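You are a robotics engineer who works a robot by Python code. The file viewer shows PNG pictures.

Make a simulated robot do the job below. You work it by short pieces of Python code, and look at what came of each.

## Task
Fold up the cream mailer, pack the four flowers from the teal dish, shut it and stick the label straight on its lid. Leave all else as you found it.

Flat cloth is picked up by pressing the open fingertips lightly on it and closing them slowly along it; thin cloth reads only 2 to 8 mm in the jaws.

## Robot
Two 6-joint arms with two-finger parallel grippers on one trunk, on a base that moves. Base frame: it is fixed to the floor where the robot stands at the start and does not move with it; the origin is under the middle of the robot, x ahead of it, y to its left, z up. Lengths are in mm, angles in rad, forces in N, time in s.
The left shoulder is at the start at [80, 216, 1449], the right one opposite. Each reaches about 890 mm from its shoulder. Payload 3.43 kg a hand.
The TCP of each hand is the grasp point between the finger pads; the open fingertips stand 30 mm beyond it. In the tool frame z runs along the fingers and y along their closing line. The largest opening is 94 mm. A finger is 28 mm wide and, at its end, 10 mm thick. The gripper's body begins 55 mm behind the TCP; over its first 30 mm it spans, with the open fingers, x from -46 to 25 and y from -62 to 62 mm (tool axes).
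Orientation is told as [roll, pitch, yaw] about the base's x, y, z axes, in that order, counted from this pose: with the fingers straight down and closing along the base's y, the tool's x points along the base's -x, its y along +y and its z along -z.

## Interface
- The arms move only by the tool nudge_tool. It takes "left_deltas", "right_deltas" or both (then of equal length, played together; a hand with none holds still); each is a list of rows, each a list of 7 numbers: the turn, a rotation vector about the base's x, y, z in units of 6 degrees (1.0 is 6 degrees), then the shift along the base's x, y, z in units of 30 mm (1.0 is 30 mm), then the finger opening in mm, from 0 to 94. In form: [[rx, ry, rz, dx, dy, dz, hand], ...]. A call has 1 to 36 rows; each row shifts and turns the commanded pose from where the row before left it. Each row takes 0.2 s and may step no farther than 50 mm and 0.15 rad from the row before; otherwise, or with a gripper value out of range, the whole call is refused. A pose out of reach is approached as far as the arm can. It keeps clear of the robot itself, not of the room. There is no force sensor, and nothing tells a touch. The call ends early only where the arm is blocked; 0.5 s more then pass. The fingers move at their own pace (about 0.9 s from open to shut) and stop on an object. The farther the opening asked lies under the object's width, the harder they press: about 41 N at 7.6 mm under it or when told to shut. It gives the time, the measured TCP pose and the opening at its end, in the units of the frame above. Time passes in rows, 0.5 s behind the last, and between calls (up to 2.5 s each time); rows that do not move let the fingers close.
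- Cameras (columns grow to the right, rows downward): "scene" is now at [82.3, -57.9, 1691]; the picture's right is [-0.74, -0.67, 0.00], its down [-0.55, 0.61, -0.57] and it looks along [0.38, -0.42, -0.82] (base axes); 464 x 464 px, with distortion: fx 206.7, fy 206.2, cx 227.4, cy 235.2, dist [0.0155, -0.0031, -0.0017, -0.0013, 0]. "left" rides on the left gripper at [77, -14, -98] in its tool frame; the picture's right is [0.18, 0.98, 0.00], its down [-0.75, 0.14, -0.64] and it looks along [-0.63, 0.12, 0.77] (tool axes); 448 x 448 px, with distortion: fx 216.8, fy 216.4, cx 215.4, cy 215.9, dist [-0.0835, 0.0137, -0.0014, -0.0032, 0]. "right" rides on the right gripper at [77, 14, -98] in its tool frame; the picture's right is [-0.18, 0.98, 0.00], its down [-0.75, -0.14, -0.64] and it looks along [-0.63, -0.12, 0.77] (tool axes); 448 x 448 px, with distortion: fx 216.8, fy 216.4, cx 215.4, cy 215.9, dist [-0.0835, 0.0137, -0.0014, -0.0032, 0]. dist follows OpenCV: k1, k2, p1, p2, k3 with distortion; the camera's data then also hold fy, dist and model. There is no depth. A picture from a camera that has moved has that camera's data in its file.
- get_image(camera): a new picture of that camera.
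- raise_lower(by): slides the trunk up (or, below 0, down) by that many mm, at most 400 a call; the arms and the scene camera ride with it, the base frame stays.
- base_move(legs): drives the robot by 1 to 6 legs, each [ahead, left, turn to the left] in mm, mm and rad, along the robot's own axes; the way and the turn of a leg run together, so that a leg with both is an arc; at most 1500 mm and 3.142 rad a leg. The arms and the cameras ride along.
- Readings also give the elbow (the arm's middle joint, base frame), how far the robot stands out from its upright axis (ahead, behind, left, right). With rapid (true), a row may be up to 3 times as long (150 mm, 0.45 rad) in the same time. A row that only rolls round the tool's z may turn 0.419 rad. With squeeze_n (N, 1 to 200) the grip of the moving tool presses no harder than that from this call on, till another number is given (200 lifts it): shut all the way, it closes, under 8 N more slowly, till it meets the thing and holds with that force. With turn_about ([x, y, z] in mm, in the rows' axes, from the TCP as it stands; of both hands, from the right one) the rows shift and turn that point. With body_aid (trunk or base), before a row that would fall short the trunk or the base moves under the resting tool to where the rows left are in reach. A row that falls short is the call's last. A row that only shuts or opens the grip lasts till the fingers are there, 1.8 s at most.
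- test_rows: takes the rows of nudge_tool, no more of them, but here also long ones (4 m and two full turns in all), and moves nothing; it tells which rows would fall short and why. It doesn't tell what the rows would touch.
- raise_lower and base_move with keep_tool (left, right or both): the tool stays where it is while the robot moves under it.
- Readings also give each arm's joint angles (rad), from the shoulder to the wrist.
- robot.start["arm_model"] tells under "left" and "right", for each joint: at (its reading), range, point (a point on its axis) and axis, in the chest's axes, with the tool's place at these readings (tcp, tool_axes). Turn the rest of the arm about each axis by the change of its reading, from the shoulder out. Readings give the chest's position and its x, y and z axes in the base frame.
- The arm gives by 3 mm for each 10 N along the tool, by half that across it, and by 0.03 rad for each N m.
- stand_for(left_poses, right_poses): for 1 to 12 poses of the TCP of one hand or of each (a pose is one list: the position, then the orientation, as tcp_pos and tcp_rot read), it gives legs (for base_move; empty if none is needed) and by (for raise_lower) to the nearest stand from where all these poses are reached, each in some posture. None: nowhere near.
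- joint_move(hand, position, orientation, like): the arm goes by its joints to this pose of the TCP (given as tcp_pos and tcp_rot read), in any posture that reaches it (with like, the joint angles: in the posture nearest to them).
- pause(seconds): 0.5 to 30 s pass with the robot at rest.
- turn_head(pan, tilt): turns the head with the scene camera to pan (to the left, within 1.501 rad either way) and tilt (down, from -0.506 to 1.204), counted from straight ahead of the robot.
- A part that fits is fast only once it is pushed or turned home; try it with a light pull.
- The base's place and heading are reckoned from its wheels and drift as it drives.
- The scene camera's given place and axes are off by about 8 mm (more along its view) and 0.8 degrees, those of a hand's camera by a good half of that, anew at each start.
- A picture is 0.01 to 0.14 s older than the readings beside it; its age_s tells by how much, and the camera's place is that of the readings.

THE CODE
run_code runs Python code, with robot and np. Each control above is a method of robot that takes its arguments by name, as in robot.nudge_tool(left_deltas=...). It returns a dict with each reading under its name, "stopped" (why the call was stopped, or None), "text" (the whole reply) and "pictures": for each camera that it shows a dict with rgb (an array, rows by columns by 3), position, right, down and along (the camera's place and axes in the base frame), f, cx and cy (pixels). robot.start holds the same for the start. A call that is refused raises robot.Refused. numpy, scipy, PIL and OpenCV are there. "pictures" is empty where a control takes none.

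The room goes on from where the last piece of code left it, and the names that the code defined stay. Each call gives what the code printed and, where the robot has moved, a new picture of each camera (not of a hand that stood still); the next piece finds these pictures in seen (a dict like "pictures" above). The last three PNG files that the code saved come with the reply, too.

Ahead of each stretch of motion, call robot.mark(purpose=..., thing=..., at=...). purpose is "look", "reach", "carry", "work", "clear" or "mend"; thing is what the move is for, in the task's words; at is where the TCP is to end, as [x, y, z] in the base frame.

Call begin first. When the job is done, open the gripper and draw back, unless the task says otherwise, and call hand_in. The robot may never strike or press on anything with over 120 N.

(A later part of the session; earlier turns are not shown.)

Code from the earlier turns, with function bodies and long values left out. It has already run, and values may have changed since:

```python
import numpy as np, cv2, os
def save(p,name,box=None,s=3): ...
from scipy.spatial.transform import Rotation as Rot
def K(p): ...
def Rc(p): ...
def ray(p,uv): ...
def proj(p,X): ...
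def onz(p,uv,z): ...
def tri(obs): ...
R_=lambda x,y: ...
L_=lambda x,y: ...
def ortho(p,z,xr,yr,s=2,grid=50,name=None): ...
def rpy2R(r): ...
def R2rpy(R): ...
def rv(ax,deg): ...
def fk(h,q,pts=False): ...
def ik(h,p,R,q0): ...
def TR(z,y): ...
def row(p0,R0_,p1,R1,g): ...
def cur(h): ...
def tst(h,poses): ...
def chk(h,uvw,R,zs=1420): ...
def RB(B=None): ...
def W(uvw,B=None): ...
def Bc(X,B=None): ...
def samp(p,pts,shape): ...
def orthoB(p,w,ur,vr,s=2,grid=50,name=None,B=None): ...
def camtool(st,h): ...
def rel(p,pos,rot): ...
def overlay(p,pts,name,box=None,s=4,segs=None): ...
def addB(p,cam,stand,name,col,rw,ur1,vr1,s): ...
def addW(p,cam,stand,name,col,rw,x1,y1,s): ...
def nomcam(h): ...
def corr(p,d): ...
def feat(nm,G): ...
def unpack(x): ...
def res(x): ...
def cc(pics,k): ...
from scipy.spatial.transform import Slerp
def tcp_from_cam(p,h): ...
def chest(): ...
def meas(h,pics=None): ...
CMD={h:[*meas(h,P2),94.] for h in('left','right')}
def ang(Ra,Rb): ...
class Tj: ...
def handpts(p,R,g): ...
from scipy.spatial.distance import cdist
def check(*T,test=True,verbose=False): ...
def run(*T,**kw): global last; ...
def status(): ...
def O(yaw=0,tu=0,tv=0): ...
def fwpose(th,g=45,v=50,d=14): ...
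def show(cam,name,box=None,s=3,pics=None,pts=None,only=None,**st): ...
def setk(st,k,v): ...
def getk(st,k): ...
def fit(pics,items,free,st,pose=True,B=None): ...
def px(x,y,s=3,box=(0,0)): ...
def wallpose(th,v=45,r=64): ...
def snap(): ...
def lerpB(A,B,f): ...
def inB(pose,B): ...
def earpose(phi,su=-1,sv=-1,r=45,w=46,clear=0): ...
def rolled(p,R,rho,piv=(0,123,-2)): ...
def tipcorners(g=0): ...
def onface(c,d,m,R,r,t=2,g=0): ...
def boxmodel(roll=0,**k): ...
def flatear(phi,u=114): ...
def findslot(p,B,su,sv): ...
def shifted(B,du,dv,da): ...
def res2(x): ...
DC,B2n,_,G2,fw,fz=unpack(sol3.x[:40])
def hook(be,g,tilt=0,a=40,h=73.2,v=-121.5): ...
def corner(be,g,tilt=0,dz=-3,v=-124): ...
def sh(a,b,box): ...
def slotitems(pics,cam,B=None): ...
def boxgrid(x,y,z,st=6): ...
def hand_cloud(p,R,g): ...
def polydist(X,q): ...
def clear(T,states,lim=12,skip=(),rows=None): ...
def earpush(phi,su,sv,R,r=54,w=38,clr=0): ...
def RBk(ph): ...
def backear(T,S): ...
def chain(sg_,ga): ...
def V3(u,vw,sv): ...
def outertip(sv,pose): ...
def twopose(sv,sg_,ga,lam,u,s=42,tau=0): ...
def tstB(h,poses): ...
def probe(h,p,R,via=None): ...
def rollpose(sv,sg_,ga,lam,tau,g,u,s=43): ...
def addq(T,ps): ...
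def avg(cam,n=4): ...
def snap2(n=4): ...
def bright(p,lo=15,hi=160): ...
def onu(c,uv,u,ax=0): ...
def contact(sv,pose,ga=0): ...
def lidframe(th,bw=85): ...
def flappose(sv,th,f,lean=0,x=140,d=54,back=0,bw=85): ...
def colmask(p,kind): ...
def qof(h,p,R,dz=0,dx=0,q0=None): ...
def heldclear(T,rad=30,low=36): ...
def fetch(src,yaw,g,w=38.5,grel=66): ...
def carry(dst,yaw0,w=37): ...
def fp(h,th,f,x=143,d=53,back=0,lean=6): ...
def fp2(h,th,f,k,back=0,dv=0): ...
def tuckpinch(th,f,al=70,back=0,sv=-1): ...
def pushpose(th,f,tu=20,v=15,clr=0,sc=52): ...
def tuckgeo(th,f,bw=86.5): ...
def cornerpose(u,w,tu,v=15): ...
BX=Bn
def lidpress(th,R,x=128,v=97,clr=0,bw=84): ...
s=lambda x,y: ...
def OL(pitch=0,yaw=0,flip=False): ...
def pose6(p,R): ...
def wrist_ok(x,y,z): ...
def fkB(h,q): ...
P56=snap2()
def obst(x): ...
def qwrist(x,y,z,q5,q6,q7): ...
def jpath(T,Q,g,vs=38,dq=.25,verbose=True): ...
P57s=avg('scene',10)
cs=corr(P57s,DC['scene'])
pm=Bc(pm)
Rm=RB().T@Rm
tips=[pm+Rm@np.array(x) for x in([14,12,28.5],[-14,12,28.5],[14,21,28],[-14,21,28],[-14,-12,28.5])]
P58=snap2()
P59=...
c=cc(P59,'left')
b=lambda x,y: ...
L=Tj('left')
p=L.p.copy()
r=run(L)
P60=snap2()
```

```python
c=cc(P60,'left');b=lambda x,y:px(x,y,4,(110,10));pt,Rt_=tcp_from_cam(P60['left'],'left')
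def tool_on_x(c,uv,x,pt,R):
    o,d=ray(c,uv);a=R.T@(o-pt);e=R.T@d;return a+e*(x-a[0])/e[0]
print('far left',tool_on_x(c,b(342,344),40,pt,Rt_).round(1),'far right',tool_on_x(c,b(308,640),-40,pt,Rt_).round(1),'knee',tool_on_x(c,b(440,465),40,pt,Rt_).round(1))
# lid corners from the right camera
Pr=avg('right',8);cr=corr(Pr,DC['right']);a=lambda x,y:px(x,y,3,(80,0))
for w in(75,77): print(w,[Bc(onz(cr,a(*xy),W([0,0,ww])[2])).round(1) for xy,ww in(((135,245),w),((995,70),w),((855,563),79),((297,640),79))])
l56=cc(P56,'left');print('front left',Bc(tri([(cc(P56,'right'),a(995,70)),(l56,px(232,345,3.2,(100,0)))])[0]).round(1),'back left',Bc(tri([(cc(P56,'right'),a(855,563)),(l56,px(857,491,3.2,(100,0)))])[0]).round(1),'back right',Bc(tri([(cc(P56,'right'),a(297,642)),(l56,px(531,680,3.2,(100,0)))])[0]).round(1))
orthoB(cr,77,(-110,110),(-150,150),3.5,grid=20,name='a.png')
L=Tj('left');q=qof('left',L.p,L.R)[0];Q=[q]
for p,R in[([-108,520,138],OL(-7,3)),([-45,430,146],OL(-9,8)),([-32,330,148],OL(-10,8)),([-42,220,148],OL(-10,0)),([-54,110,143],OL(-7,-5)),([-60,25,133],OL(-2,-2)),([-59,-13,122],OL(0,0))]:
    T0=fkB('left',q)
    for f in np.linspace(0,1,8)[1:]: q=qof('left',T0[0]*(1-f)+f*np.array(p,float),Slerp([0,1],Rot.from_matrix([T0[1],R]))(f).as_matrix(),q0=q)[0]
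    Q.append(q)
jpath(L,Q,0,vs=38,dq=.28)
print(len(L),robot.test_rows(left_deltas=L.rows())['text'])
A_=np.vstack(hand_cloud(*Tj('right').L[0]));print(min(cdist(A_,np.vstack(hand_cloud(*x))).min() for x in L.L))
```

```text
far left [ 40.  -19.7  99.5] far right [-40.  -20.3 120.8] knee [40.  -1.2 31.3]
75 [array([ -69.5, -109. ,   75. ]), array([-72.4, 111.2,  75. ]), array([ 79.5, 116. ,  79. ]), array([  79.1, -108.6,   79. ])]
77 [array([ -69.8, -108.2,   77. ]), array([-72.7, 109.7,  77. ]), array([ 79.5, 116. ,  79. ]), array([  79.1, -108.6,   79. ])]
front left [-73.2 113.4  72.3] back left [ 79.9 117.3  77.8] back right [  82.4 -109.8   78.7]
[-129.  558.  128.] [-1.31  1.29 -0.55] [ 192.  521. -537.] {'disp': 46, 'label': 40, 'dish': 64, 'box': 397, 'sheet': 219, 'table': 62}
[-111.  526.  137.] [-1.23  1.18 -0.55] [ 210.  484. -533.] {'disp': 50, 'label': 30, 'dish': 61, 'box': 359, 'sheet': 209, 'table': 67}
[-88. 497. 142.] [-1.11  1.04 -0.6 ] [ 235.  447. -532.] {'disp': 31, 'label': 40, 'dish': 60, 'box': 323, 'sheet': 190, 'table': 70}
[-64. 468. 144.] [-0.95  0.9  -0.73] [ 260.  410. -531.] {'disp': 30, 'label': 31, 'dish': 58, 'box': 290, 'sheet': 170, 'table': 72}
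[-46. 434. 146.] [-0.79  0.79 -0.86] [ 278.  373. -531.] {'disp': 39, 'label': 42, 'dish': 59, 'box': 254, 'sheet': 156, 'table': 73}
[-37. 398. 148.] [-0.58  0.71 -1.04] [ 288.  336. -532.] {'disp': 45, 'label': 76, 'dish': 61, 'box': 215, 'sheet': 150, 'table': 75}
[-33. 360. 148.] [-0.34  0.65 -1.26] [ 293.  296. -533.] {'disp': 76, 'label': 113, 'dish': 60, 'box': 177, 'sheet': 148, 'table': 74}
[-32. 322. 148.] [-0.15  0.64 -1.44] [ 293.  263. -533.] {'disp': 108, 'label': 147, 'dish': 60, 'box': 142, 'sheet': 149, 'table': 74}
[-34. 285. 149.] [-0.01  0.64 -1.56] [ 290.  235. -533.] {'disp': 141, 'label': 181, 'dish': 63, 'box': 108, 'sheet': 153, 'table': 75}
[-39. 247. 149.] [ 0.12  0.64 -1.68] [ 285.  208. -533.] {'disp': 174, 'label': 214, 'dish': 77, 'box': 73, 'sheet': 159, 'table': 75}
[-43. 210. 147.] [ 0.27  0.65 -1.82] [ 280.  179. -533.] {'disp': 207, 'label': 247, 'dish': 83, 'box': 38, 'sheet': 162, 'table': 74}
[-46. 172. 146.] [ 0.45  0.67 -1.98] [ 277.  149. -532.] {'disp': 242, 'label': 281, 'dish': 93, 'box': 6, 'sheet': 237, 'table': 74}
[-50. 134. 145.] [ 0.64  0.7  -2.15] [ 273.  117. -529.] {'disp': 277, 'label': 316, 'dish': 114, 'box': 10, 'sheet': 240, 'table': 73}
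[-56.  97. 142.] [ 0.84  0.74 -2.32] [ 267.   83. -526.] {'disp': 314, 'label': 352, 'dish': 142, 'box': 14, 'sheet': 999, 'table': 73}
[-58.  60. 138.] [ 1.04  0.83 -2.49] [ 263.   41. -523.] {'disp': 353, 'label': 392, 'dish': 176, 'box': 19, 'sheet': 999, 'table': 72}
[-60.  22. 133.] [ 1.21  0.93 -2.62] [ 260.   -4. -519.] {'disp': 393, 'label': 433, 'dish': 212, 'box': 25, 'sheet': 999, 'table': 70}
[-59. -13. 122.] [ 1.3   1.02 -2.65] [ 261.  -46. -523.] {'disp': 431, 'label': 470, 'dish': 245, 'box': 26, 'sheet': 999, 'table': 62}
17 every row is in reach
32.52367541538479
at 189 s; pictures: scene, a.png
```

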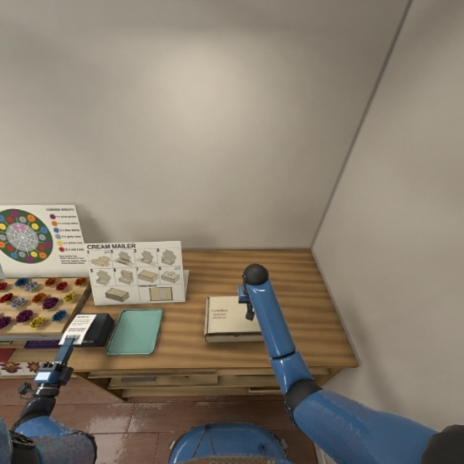

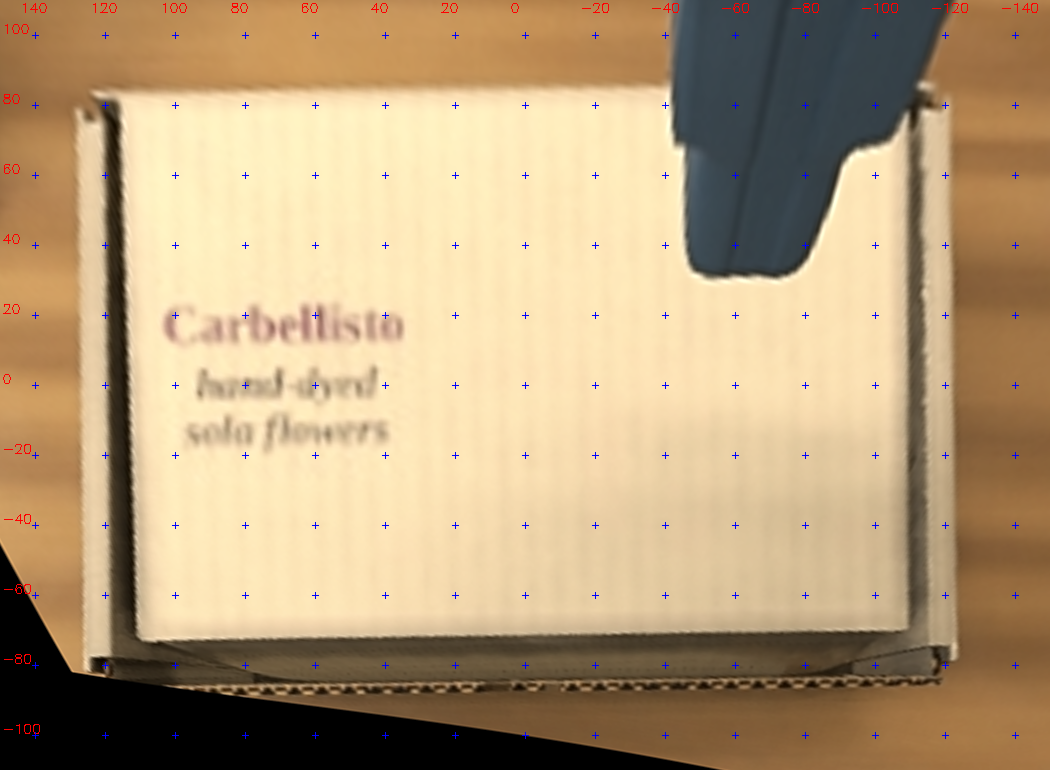

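```python
BX=shifted(BX,0,2,.65)
L=Tj('left');q=qof('left',L.p,L.R)[0];Q=[q]
for p,R in[([-104,520,139],OL(-7,3)),([-42,430,149],OL(-9,8)),([-32,330,153],OL(-10,8)),([-46,220,156],OL(-9,0)),([-58,110,150],OL(-6,-4)),([-60,25,133],OL(-2,-2)),([-57.5,-12.5,114],OL(0,0))]:
    T0=fkB('left',q)
    for f in np.linspace(0,1,8)[1:]: q=qof('left',T0[0]*(1-f)+f*np.array(p,float),Slerp([0,1],Rot.from_matrix([T0[1],R]))(f).as_matrix(),q0=q)[0]
    Q.append(q)
jpath(L,Q,0,vs=38,dq=.28,verbose=False)
ob=[obst(x) for x in L.L[1:]];mn={k:min(o[k] for o in ob) for k in ob[0]};print(mn)
t=robot.test_rows(left_deltas=L.rows())['text'];print(len(L),t)
A_=np.vstack(hand_cloud(*Tj('right').L[0]));gap=min(cdist(A_,np.vstack(hand_cloud(*x))).min() for x in L.L);print(gap)
if 'every row' in t and min(mn.values())>=14 and gap>20:
    robot.mark(purpose='carry',thing='label to the lid of the cream mailer',at=W(L.p).tolist())
    r=run(L)
    P61=snap2(6);save(P61['right'],'a.png',(60,0,448,300),2.8);save(bright(P61['left'],10,220),'b.png',(60,0,330,300),3.4)
    orthoB(cc(P61,'right'),105,(-110,110),(-150,150),3.5,grid=20,name='c.png')
```

```text
{'disp': 26, 'label': 26, 'dish': 60, 'box': 12, 'sheet': 149, 'table': 54}
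17 every row is in reach
40.450758274855765
at 189 s; pictures: scene
```

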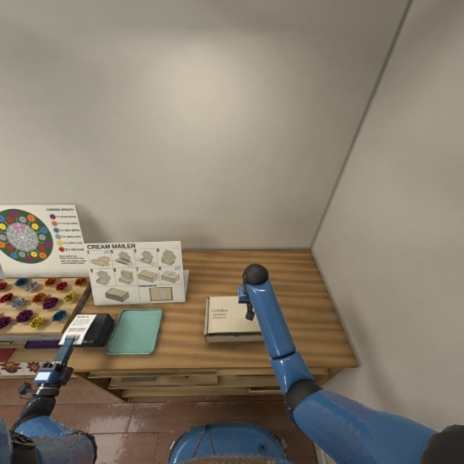

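```python
print([(x[0].round().tolist(),o['box']) for x,o in zip(L.L[1:],ob) if o['box']<25])
robot.mark(purpose='carry',thing='label to the lid of the cream mailer',at=W(L.p).tolist())
r=run(L)
P61=snap2(6);save(P61['right'],'a.png',(60,0,448,300),2.8);save(bright(P61['left'],10,220),'b.png',(60,0,330,300),3.4)
orthoB(cc(P61,'right'),105,(-110,110),(-150,150),3.5,grid=20,name='c.png');
```

```text
[([-50.0, 169.0, 153.0], 12), ([-55.0, 131.0, 152.0], 16), ([-60.0, 94.0, 148.0], 20), ([-60.0, 57.0, 141.0], 23), ([-58.0, -13.0, 114.0], 18)]
t 193.9 chest z 1448.5
left at [-59.3 -14.6 115.8] dev [-1.7 -2.1  1.8] rot dev [-0.008 -0.001 -0.002] open 0.2
right at [-15.  -52.7 188.9] dev [ 0.6 -0.8 -1.1] rot dev [-0.004  0.004  0.002] open 0.2
at 194 s; pictures: scene, left, a.png, b.png, c.png
```

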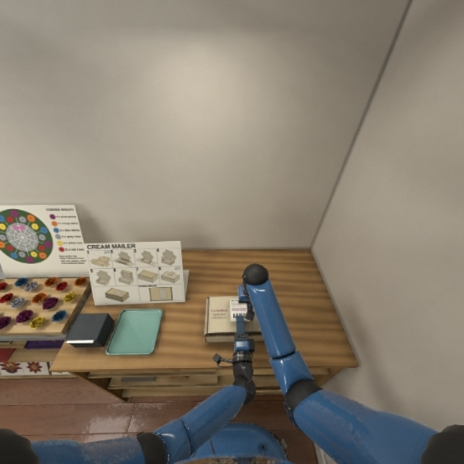

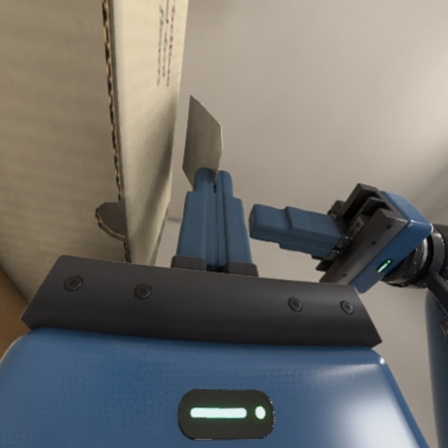

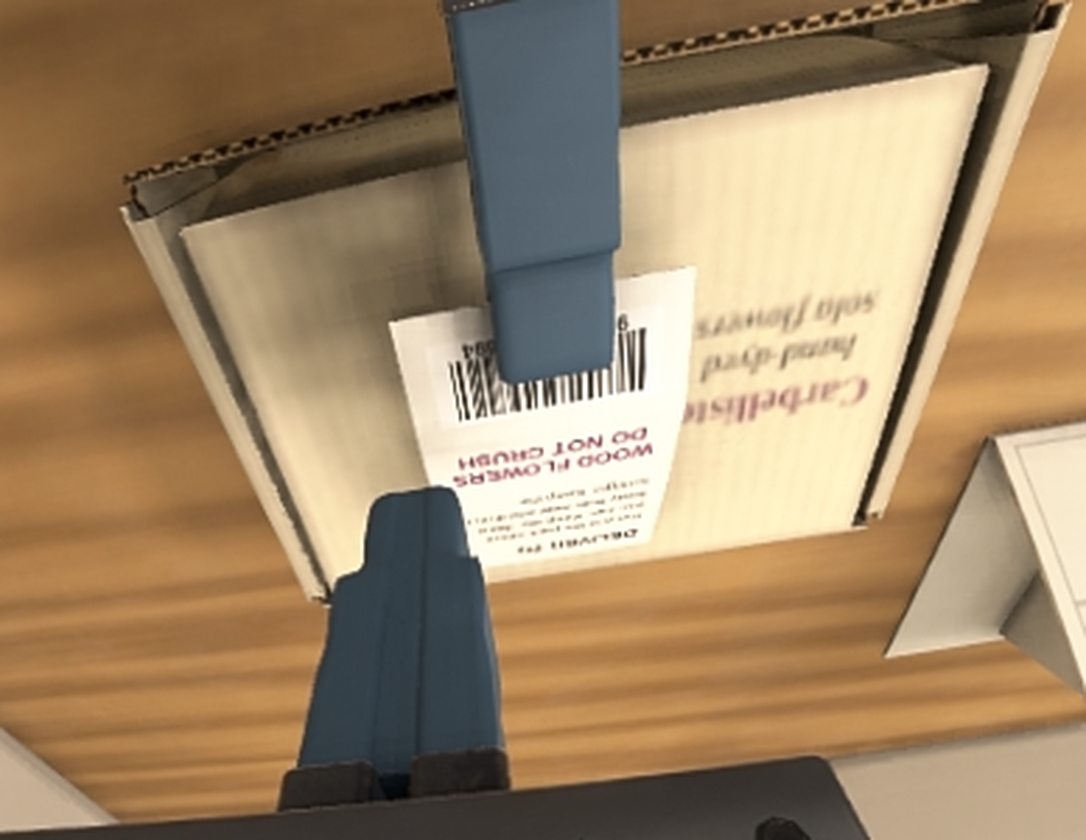

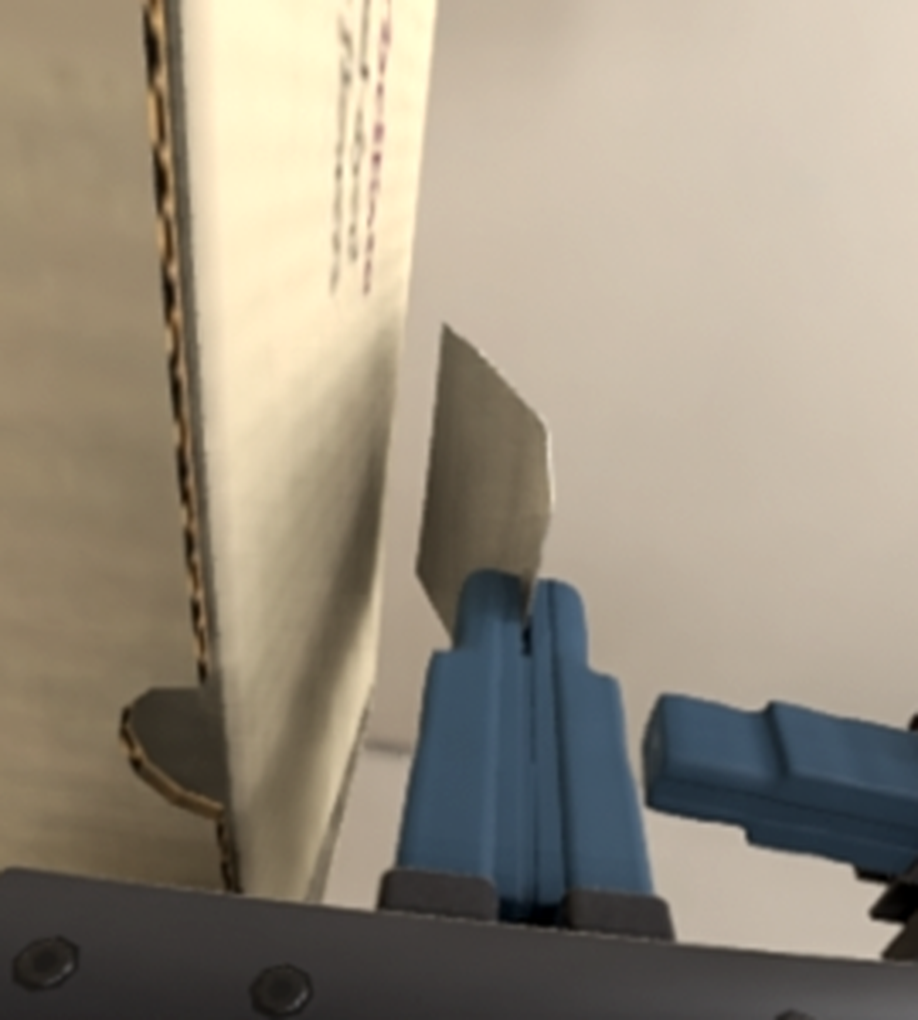

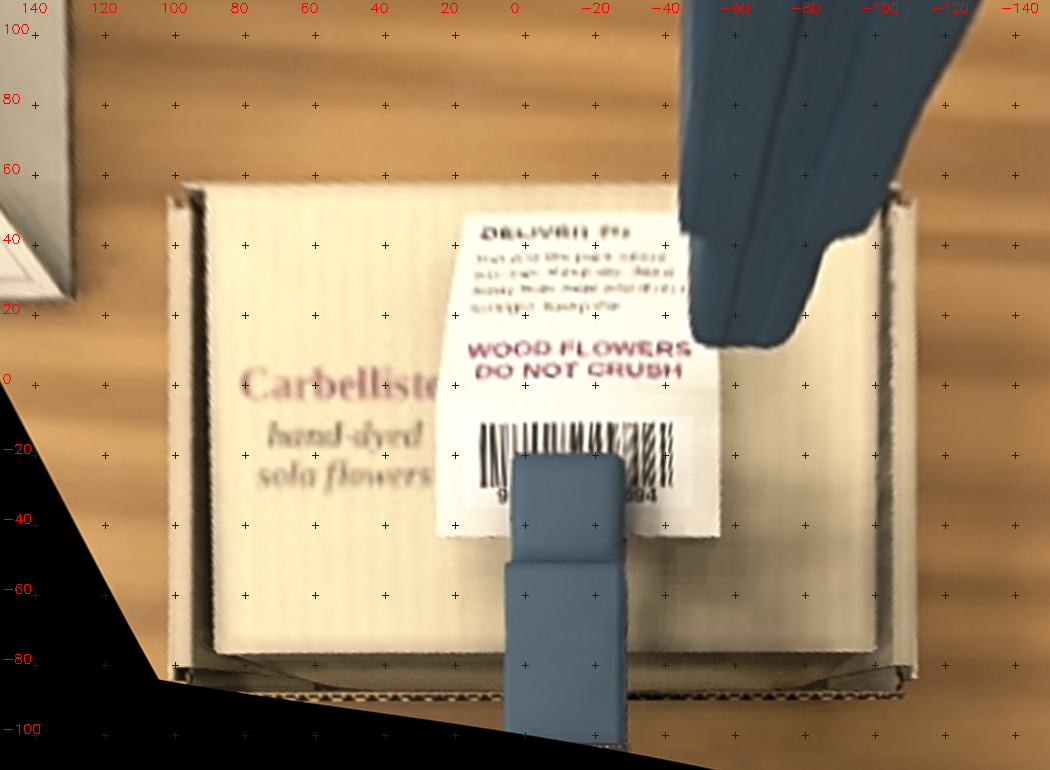

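```python
L=Tj('left');p=L.p.copy();print(p)
dv=np.array([1.7,2.1,-1.8])
for P_,pit in[([-58.8,-12,113],3),([-58.5,-11,108],5.5),([-59.3,-11,102],7.5),([-60.3,-11,96.5],9),([-61,-11,93],9)]:
    L.add(np.array(P_)+dv,OL(pit),0)
    F=np.vstack(hand_cloud(np.array(P_),OL(pit),0));print(P_,'over wall',F[(F[:,0]>-88)&(F[:,0]<-82),2].min().round(1),'tip',F[F[:,0]>-70,2].min().round(1),'body front',F[F[:,2]<79][:,0].max().round(1))
Rt=Tj('right')
Rt.via([([15,-28,165],O(0,3)),([43,-13,130],O(0,0))],v=26)
check(Rt,test=False);t=robot.test_rows(left_deltas=L.until(len(Rt)).rows(),right_deltas=Rt.until(len(L)).rows())['text'];print(t)
print(min(cdist(np.vstack(hand_cloud(*a)),np.vstack(hand_cloud(*b))).min() for a,b in zip(L.L,Rt.L)))
robot.mark(purpose='carry',thing='label onto the lid of the cream mailer',at=W(L.p).tolist())
r=run(L,Rt)
P62=snap2(6);save(P62['right'],'a.png',(40,0,448,300),2.6);save(bright(P62['left'],10,220),'b.png',(60,0,330,300),3.4)
orthoB(cc(P62,'right'),77,(-110,110),(-150,150),3.5,grid=20,name='c.png');
```

```text
[-57.515 -12.514 113.998]
[-58.8, -12, 113] over wall 100.2 tip 98.9 body front -115.7
[-58.5, -11, 108] over wall 96.3 tip 93.8 body front -116.8
[-59.3, -11, 102] over wall 91.2 tip 87.7 body front -117.9
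[-60.3, -11, 96.5] over wall 86.3 tip 82.2 body front -119.5
[-61, -11, 93] over wall 82.8 tip 78.7 body front -60.2
rows 4
right ik err 0.0 maxdq 0.15 q6 -1.87..-1.67 q7 0.30..0.33 elbow min 1.20 step 24 0.027  minv(wrist/elbow) -144 low 100.0
hand gap 29 at row 1
every row is in reach
34.71616354847028
t 195.4 chest z 1449.0
left at [-61.6  -8.6  91.8] dev [-2.3  0.3  0.6] rot dev [-0.006 -0.004  0.001] open 0.2
right at [ 43.5 -13.4 130.5] dev [ 0.5 -0.4  0.5] rot dev [-0.    -0.001 -0.003] open 0.2
at 195 s; pictures: scene, right, left, a.png, b.png, c.png
```

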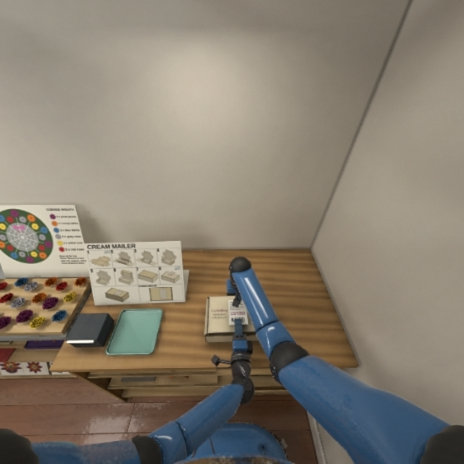

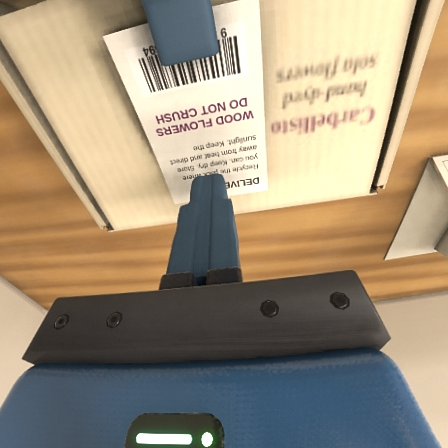

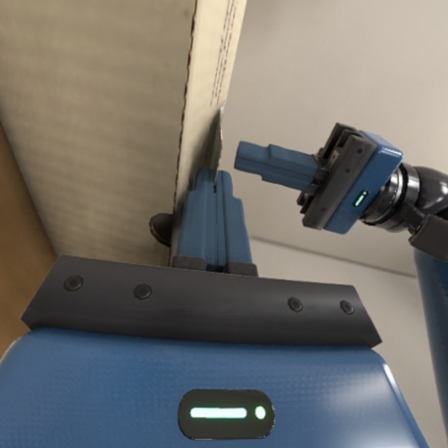

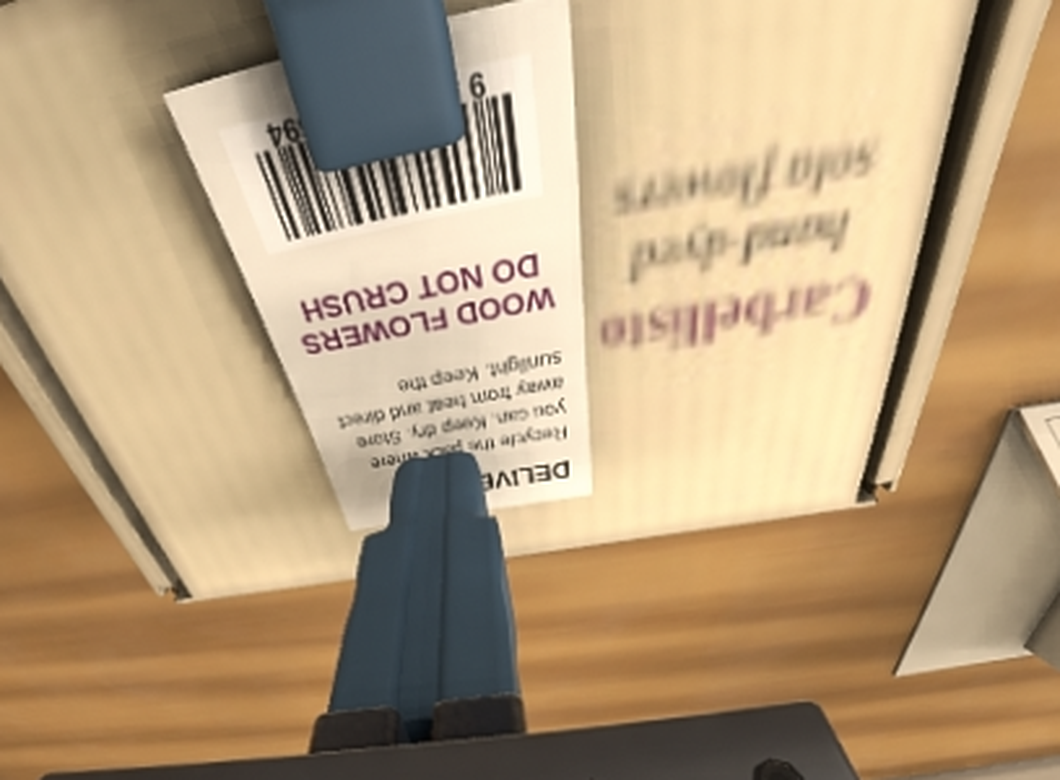

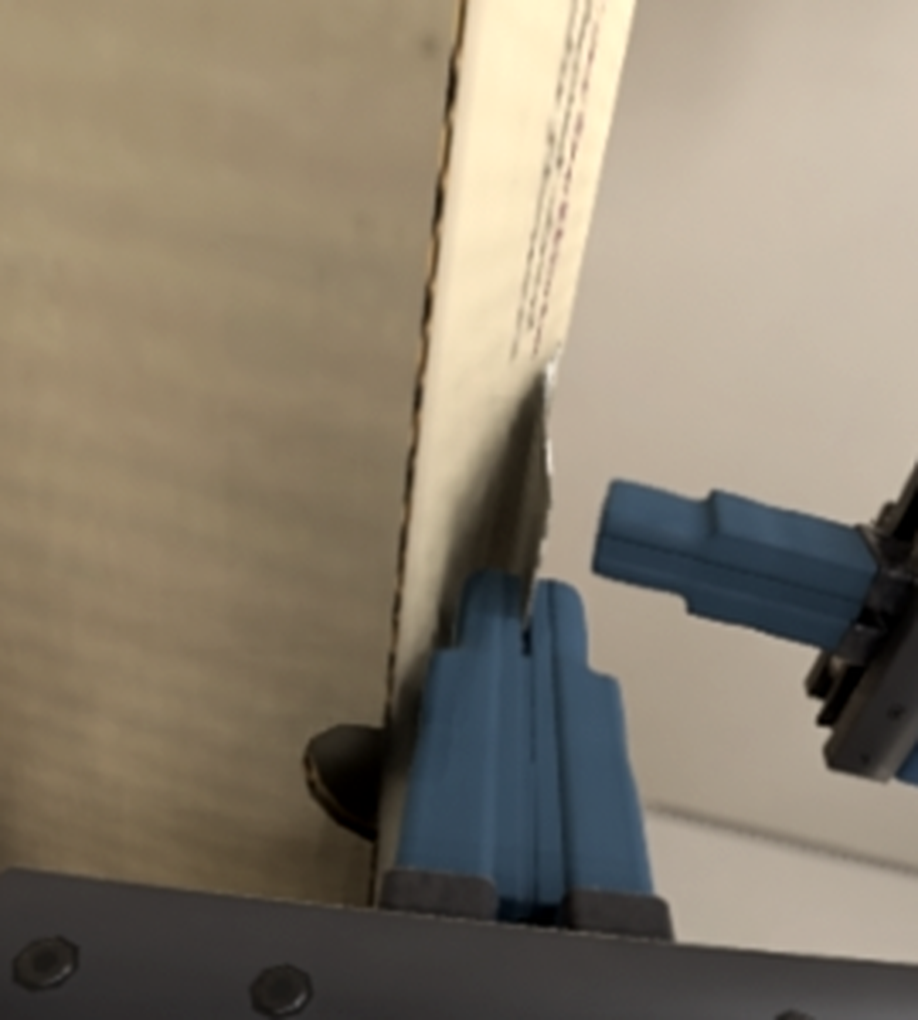

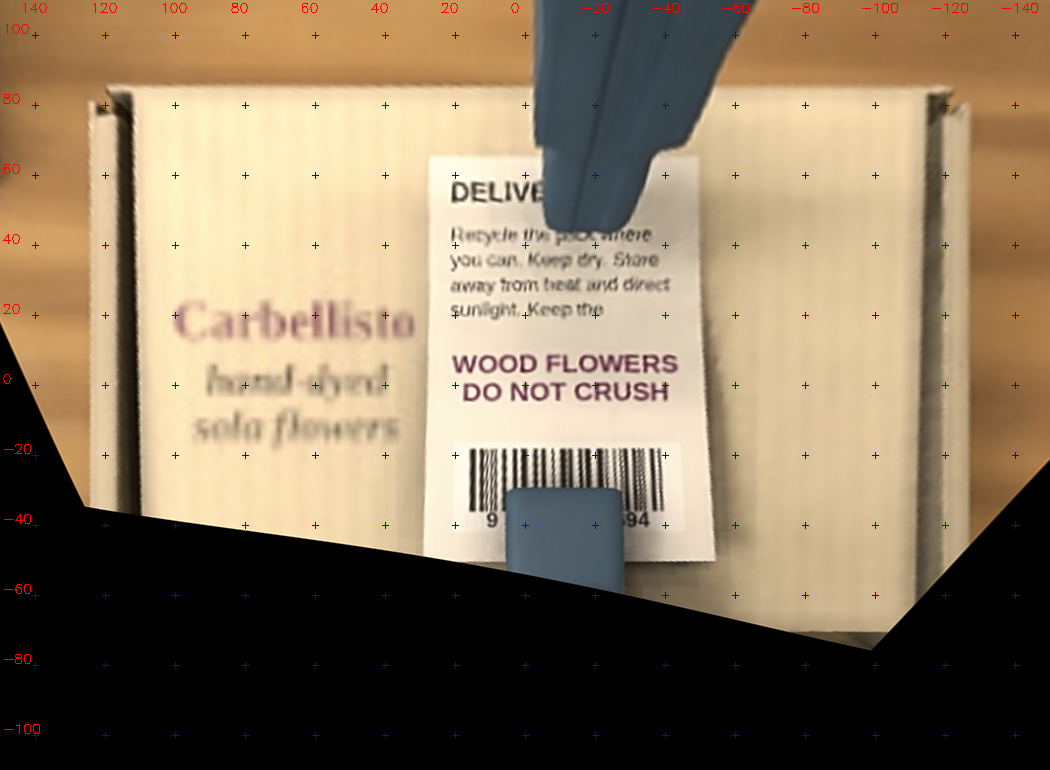

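```python
status()
import inspect
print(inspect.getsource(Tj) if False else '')
print({h:(np.round(Bc(CMD[h]['p']),1) if isinstance(CMD[h],dict) else CMD[h]) for h in CMD})
for c in ['scene','left','right']:
    r=robot.get_image(camera=c)
    p=r['pictures'][c]
    from PIL import Image
    Image.fromarray(p['rgb']).resize((p['rgb'].shape[1]*2,p['rgb'].shape[0]*2),Image.LANCZOS).save(f'now_{c}.png')
```

```text
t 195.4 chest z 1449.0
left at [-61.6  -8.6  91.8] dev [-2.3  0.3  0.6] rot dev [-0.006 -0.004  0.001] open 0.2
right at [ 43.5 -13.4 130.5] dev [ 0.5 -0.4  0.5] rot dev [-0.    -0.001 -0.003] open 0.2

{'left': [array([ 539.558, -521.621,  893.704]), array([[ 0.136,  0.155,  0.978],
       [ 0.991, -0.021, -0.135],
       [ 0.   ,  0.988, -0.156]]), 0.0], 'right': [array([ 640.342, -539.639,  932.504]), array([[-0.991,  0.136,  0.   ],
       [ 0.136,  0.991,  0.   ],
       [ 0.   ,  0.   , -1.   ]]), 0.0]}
at 195 s; pictures: now_scene.png, now_left.png, now_right.png
```

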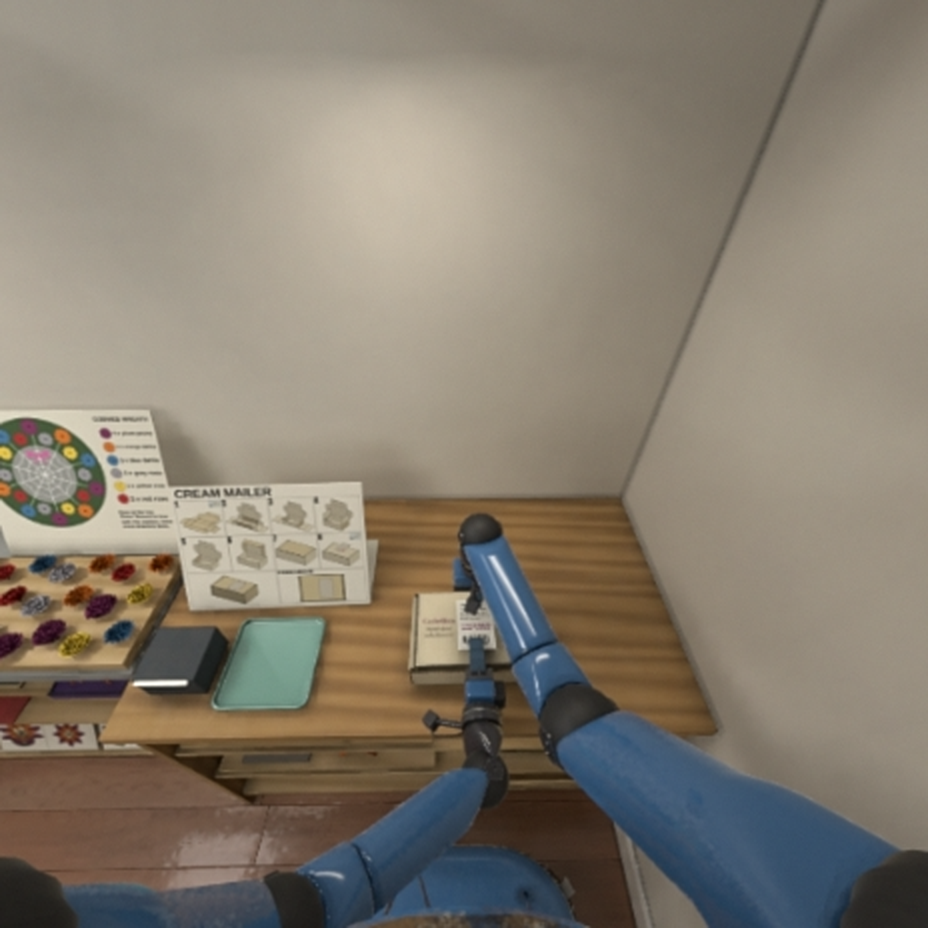

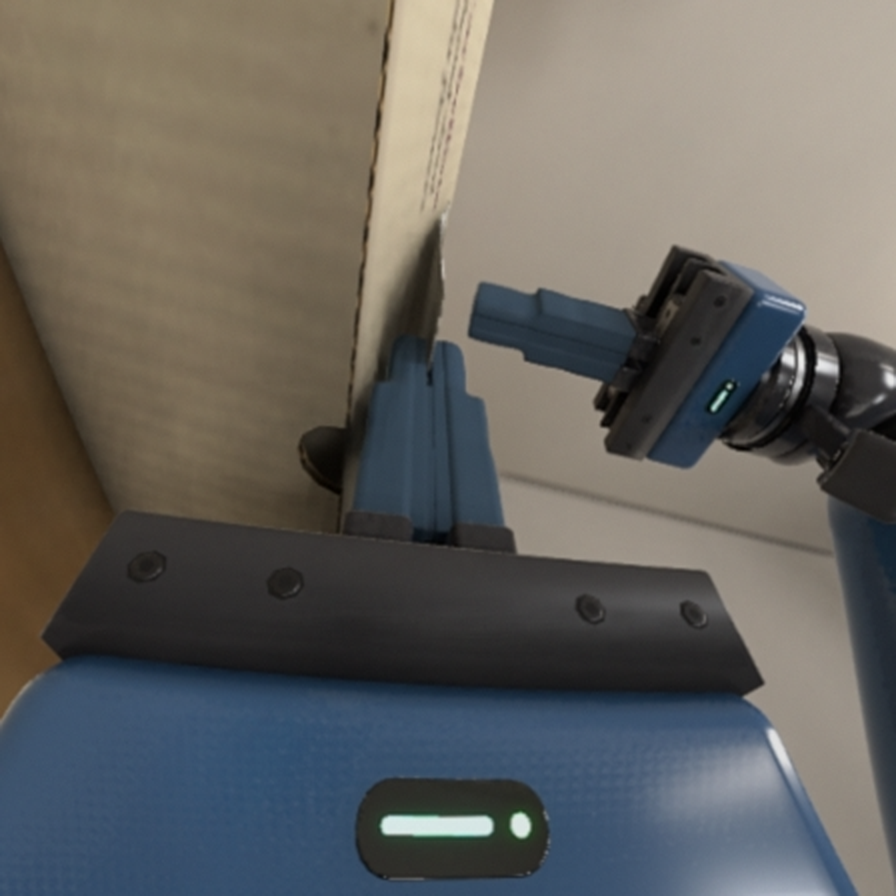

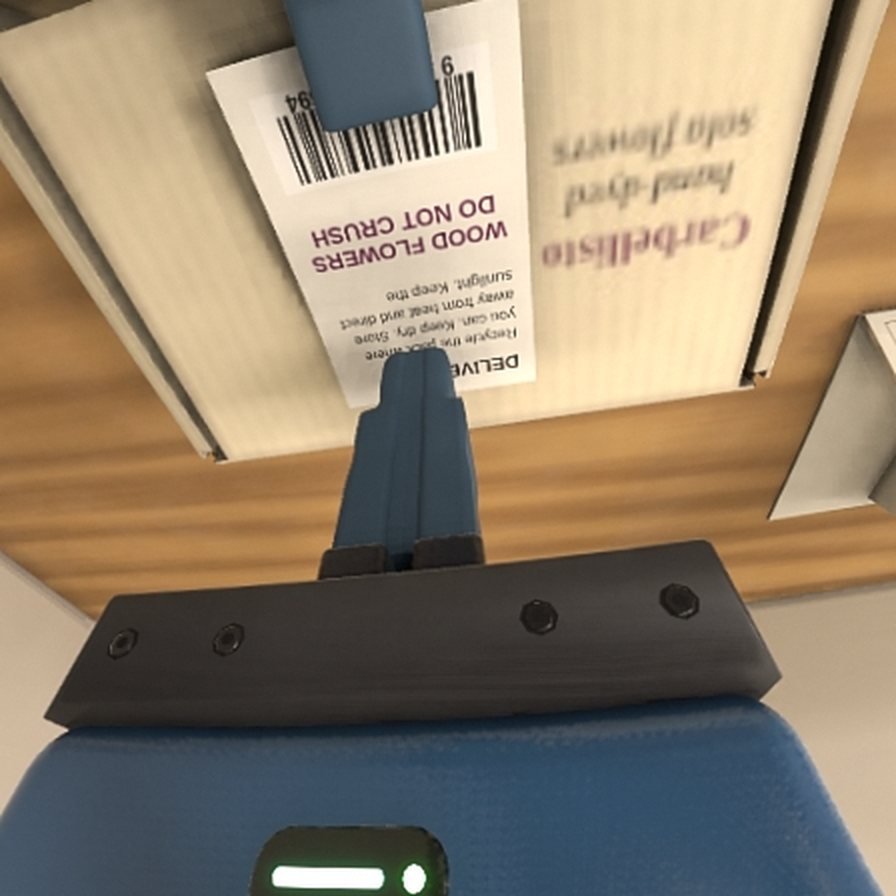

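```python
import inspect
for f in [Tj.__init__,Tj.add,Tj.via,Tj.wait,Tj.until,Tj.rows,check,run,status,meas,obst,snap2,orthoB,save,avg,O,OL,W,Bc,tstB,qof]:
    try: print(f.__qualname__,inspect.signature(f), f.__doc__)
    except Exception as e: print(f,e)
T=Tj('right'); print(T.p,Bc(T.p))
T.via([(W([45,-11,112]),O(0,0),0)],60,0.5)
print(np.round(T.rows(),3))
```

```text
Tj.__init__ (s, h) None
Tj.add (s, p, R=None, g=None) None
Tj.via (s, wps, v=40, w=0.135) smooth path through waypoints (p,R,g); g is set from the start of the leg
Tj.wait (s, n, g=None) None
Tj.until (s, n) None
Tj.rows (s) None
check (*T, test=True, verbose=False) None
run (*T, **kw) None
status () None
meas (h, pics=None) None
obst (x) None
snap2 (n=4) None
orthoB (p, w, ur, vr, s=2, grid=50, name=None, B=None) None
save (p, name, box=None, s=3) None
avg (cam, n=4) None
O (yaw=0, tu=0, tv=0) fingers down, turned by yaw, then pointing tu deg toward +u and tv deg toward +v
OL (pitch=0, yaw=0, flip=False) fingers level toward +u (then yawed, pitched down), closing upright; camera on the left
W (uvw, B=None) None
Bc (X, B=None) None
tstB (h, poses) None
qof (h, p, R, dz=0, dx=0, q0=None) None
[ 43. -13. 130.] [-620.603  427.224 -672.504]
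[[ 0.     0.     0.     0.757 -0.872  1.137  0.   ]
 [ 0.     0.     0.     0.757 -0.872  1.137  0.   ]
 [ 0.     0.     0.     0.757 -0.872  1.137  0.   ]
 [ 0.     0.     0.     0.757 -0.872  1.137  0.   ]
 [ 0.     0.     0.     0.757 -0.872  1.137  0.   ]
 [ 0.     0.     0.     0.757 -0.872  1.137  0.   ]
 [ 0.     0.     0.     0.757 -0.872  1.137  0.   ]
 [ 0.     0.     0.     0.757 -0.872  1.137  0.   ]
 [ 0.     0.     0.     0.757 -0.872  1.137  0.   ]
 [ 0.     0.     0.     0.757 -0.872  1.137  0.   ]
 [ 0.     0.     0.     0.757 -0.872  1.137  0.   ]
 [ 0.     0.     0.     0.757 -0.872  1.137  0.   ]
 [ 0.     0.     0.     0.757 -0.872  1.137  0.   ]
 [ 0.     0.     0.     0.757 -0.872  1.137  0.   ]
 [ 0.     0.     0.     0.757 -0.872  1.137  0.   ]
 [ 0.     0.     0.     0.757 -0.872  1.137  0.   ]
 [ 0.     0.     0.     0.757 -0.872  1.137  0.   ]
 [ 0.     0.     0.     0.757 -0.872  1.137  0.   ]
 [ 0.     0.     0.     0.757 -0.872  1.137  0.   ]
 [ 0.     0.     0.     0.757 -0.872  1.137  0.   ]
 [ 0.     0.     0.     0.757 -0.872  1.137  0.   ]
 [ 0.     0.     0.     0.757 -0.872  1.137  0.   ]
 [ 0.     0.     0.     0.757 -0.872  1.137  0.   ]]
at 195 s; pictures: none, as the robot has not moved
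```

```python
T=Tj('right')
T.add(np.array([44.5,-12,119.]));T.add(np.array([45.5,-11.3,111.]));T.add(np.array([45.5,-11,106.]));T.add(np.array([45.5,-11,102.5]));T.wait(1)
print(np.round(T.rows(),3))
robot.mark(purpose='work',thing='label: press its far end on the lid',at=W([45.5,-11,102.5]).tolist())
run(T)
status()
```

```text
[[ 0.     0.     0.     0.054  0.026 -0.367  0.   ]
 [ 0.     0.     0.     0.036  0.019 -0.267  0.   ]
 [ 0.     0.     0.     0.001  0.01  -0.167  0.   ]
 [ 0.     0.     0.     0.     0.    -0.117  0.   ]
 [ 0.     0.     0.     0.     0.     0.     0.   ]]
t 196.5 chest z 1448.6
left at [-61.1  -9.8  91.7] dev [-1.8 -0.9  0.5] rot dev [-0.004 -0.004  0.003] open 0.2
right at [ 46.3 -11.2 108.4] dev [ 0.8 -0.2  5.9] rot dev [-0.    -0.003 -0.003] open 0.2
t 196.5 chest z 1448.6
left at [-61.1  -9.8  91.7] dev [-1.8 -0.9  0.5] rot dev [-0.004 -0.004  0.003] open 0.2
right at [ 46.3 -11.2 108.4] dev [ 0.8 -0.2  5.9] rot dev [-0.    -0.003 -0.003] open 0.2
at 197 s; pictures: scene, right
```

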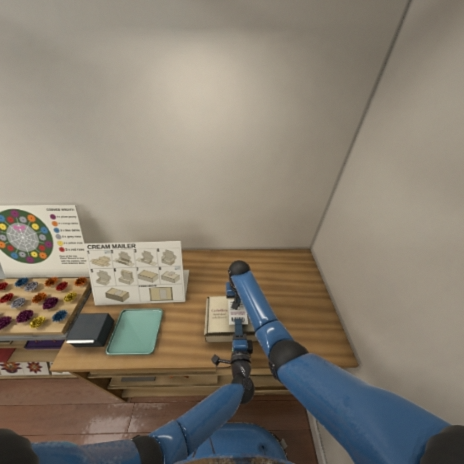

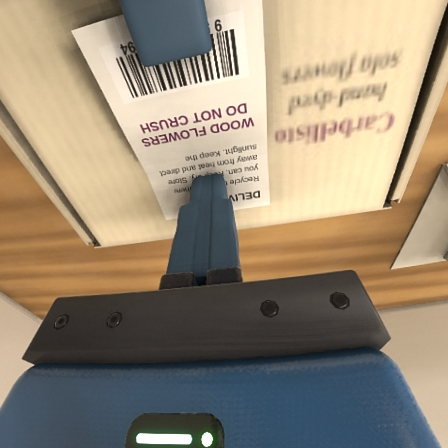

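```python
T=Tj('left')
p0=T.p.copy(); print(p0)
T.add(p0+np.array([0,0,1.5]),None,7)
T.add(p0+np.array([0,0,3.0]),None,7)
T.wait(1,7)
d=np.array([-np.cos(np.radians(9)),0,np.sin(np.radians(9))])
p1=p0+np.array([0,0,3.0])
T.add(p1+d*6,None,7);T.add(p1+d*15+np.array([0,1,0]),None,7);T.add(p1+d*24+np.array([0,4,0]),None,7)
print(np.round(T.rows(),2), T.p)
check(T)
TL1=T
T2=Tj('left')
T2.L=list(T.L); 
print(type(T.L[0]),T.L[0])
```

```text
[-59.3  -8.9  91.2]
[[ 0.    0.    0.    0.    0.    0.05  7.  ]
 [ 0.    0.    0.    0.    0.    0.05  7.  ]
 [ 0.    0.    0.    0.    0.    0.    7.  ]
 [ 0.    0.    0.   -0.2   0.03  0.03  7.  ]
 [ 0.    0.    0.   -0.29  0.07  0.05  7.  ]
 [ 0.    0.    0.   -0.28  0.14  0.05  7.  ]] [-83.005  -4.9    97.954]
rows 6
left ik err 0.0 maxdq 0.03 q6 0.95..1.00 q7 -2.79..-2.75 elbow min 1.15 step 9 0.000  minv(wrist/elbow) -9 low 38.6
hand gap 55 at row 2
every row is in reach
<class 'tuple'> (array([-59.3,  -8.9,  91.2]), array([[ 0.   ,  0.156,  0.988],
       [ 1.   ,  0.   , -0.   ],
       [ 0.   ,  0.988, -0.156]]), 0.0)
at 197 s; pictures: scene
```

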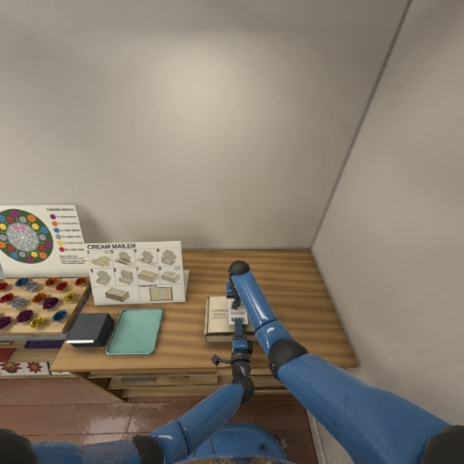

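```python
robot.mark(purpose='clear',thing='label: let go of its near end',at=W(TL1.p).tolist())
run(TL1)
snap2(3)
for c in ['left','right']:
    save(P62[c],f'n_{c}.png',None,2)
```

```text
t 198.2 chest z 1448.4
left at [-86.2  -4.8  98.1] dev [-3.2  0.1  0.2] rot dev [-0.001 -0.003  0.002] open 6.1
right at [ 46.6 -11.1 108.1] dev [ 1.1 -0.1  5.6] rot dev [-0.002 -0.008 -0.002] open 0.2
at 198 s; pictures: scene, left, n_left.png, n_right.png
```

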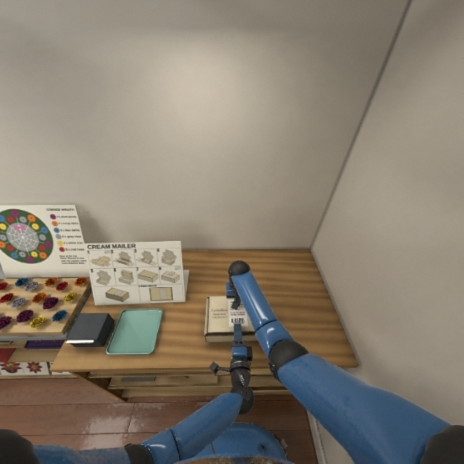

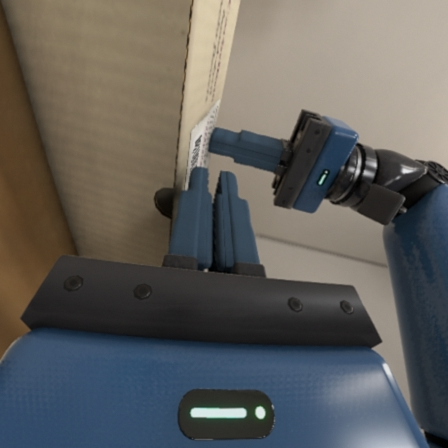

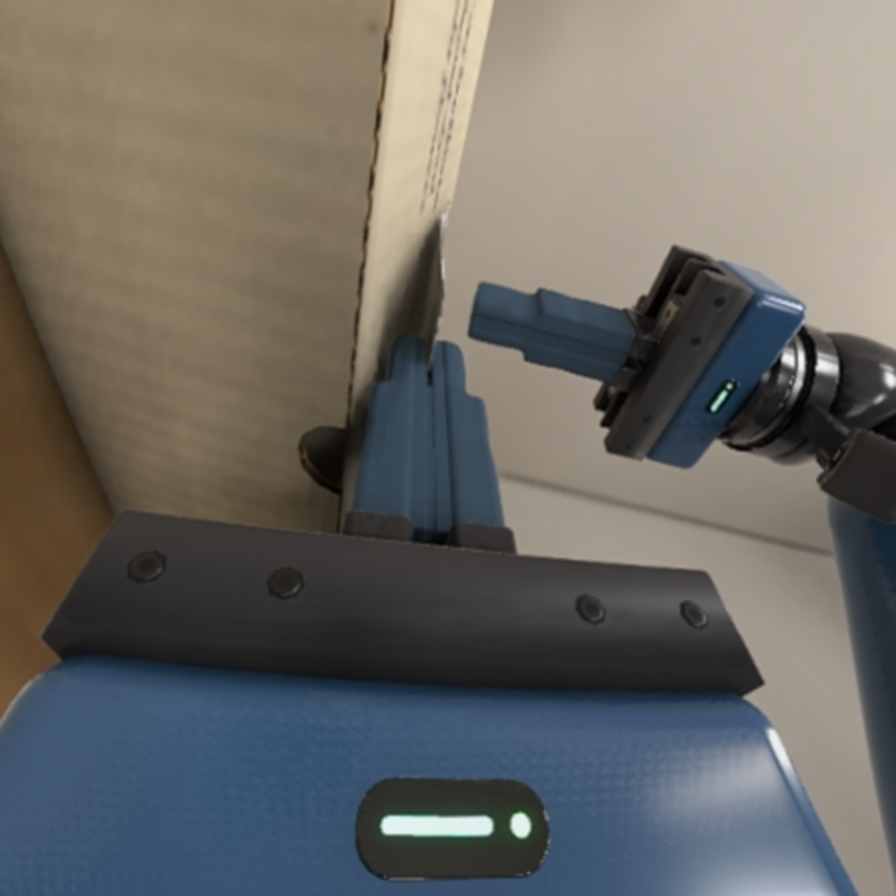

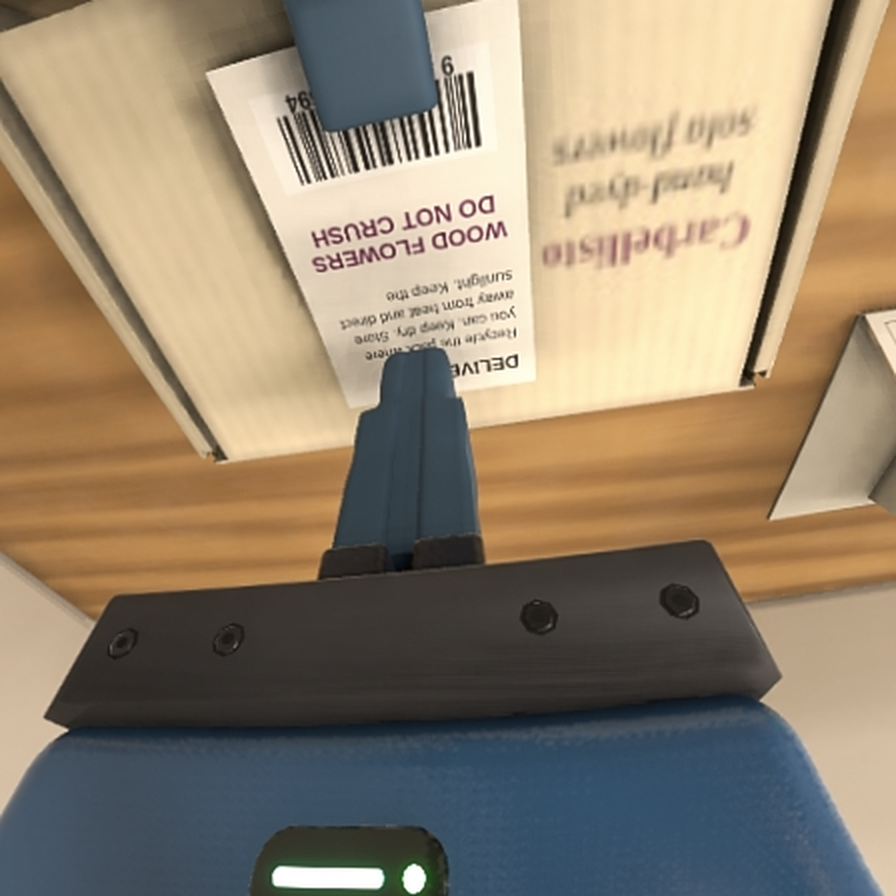

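```python
P63=snap2(3)
print(type(P63), list(P63.keys()) if P63 else None)
for c in ['left','right']:
    save(P63[c],f'n_{c}.png',None,2)
T=Tj('left')
T.via([(np.array([-82,25,122.]),OL(11),30),(np.array([-70,130,175.]),OL(15),60),(np.array([-45,270,235.]),OL(20),80)],v=36)
check(T)
for x in T.L[::2]: print(np.round(x[0]),x[2],obst(x))
TL2=T
```

```text
<class 'dict'> ['scene', 'left', 'right']
rows 9
left ik err 39.8 maxdq 1.62 q6 -0.49..1.00 q7 -3.00..-1.42 elbow min 1.24 step 35 0.031  minv(wrist/elbow) -5 low 45.3
hand gap 19 at row 2
left hand would fall short: row 3, 4, 5, 6, 7, 8, 9 (row 3: joint 6 at its end (1 is at the shoulder); short by 36.0 mm and 0.035 rad; another posture of the arm reaches the last pose; with body_aid the robot looks for a place from which the rows are in reach)
[-83.  -5.  98.] 7.0 {'disp': 426, 'label': 464, 'dish': 236, 'box': 0, 'sheet': 999, 'table': 47}
[-80.  51. 137.] 60.0 {'disp': 373, 'label': 410, 'dish': 203, 'box': 10, 'sheet': 999, 'table': 90}
[-72. 113. 167.] 60.0 {'disp': 318, 'label': 354, 'dish': 179, 'box': 39, 'sheet': 999, 'table': 123}
[-63. 176. 196.] 80.0 {'disp': 270, 'label': 303, 'dish': 180, 'box': 67, 'sheet': 304, 'table': 141}
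[-52. 238. 222.] 80.0 {'disp': 231, 'label': 261, 'dish': 168, 'box': 125, 'sheet': 196, 'table': 167}
at 198 s; pictures: scene, n_left.png, n_right.png
```

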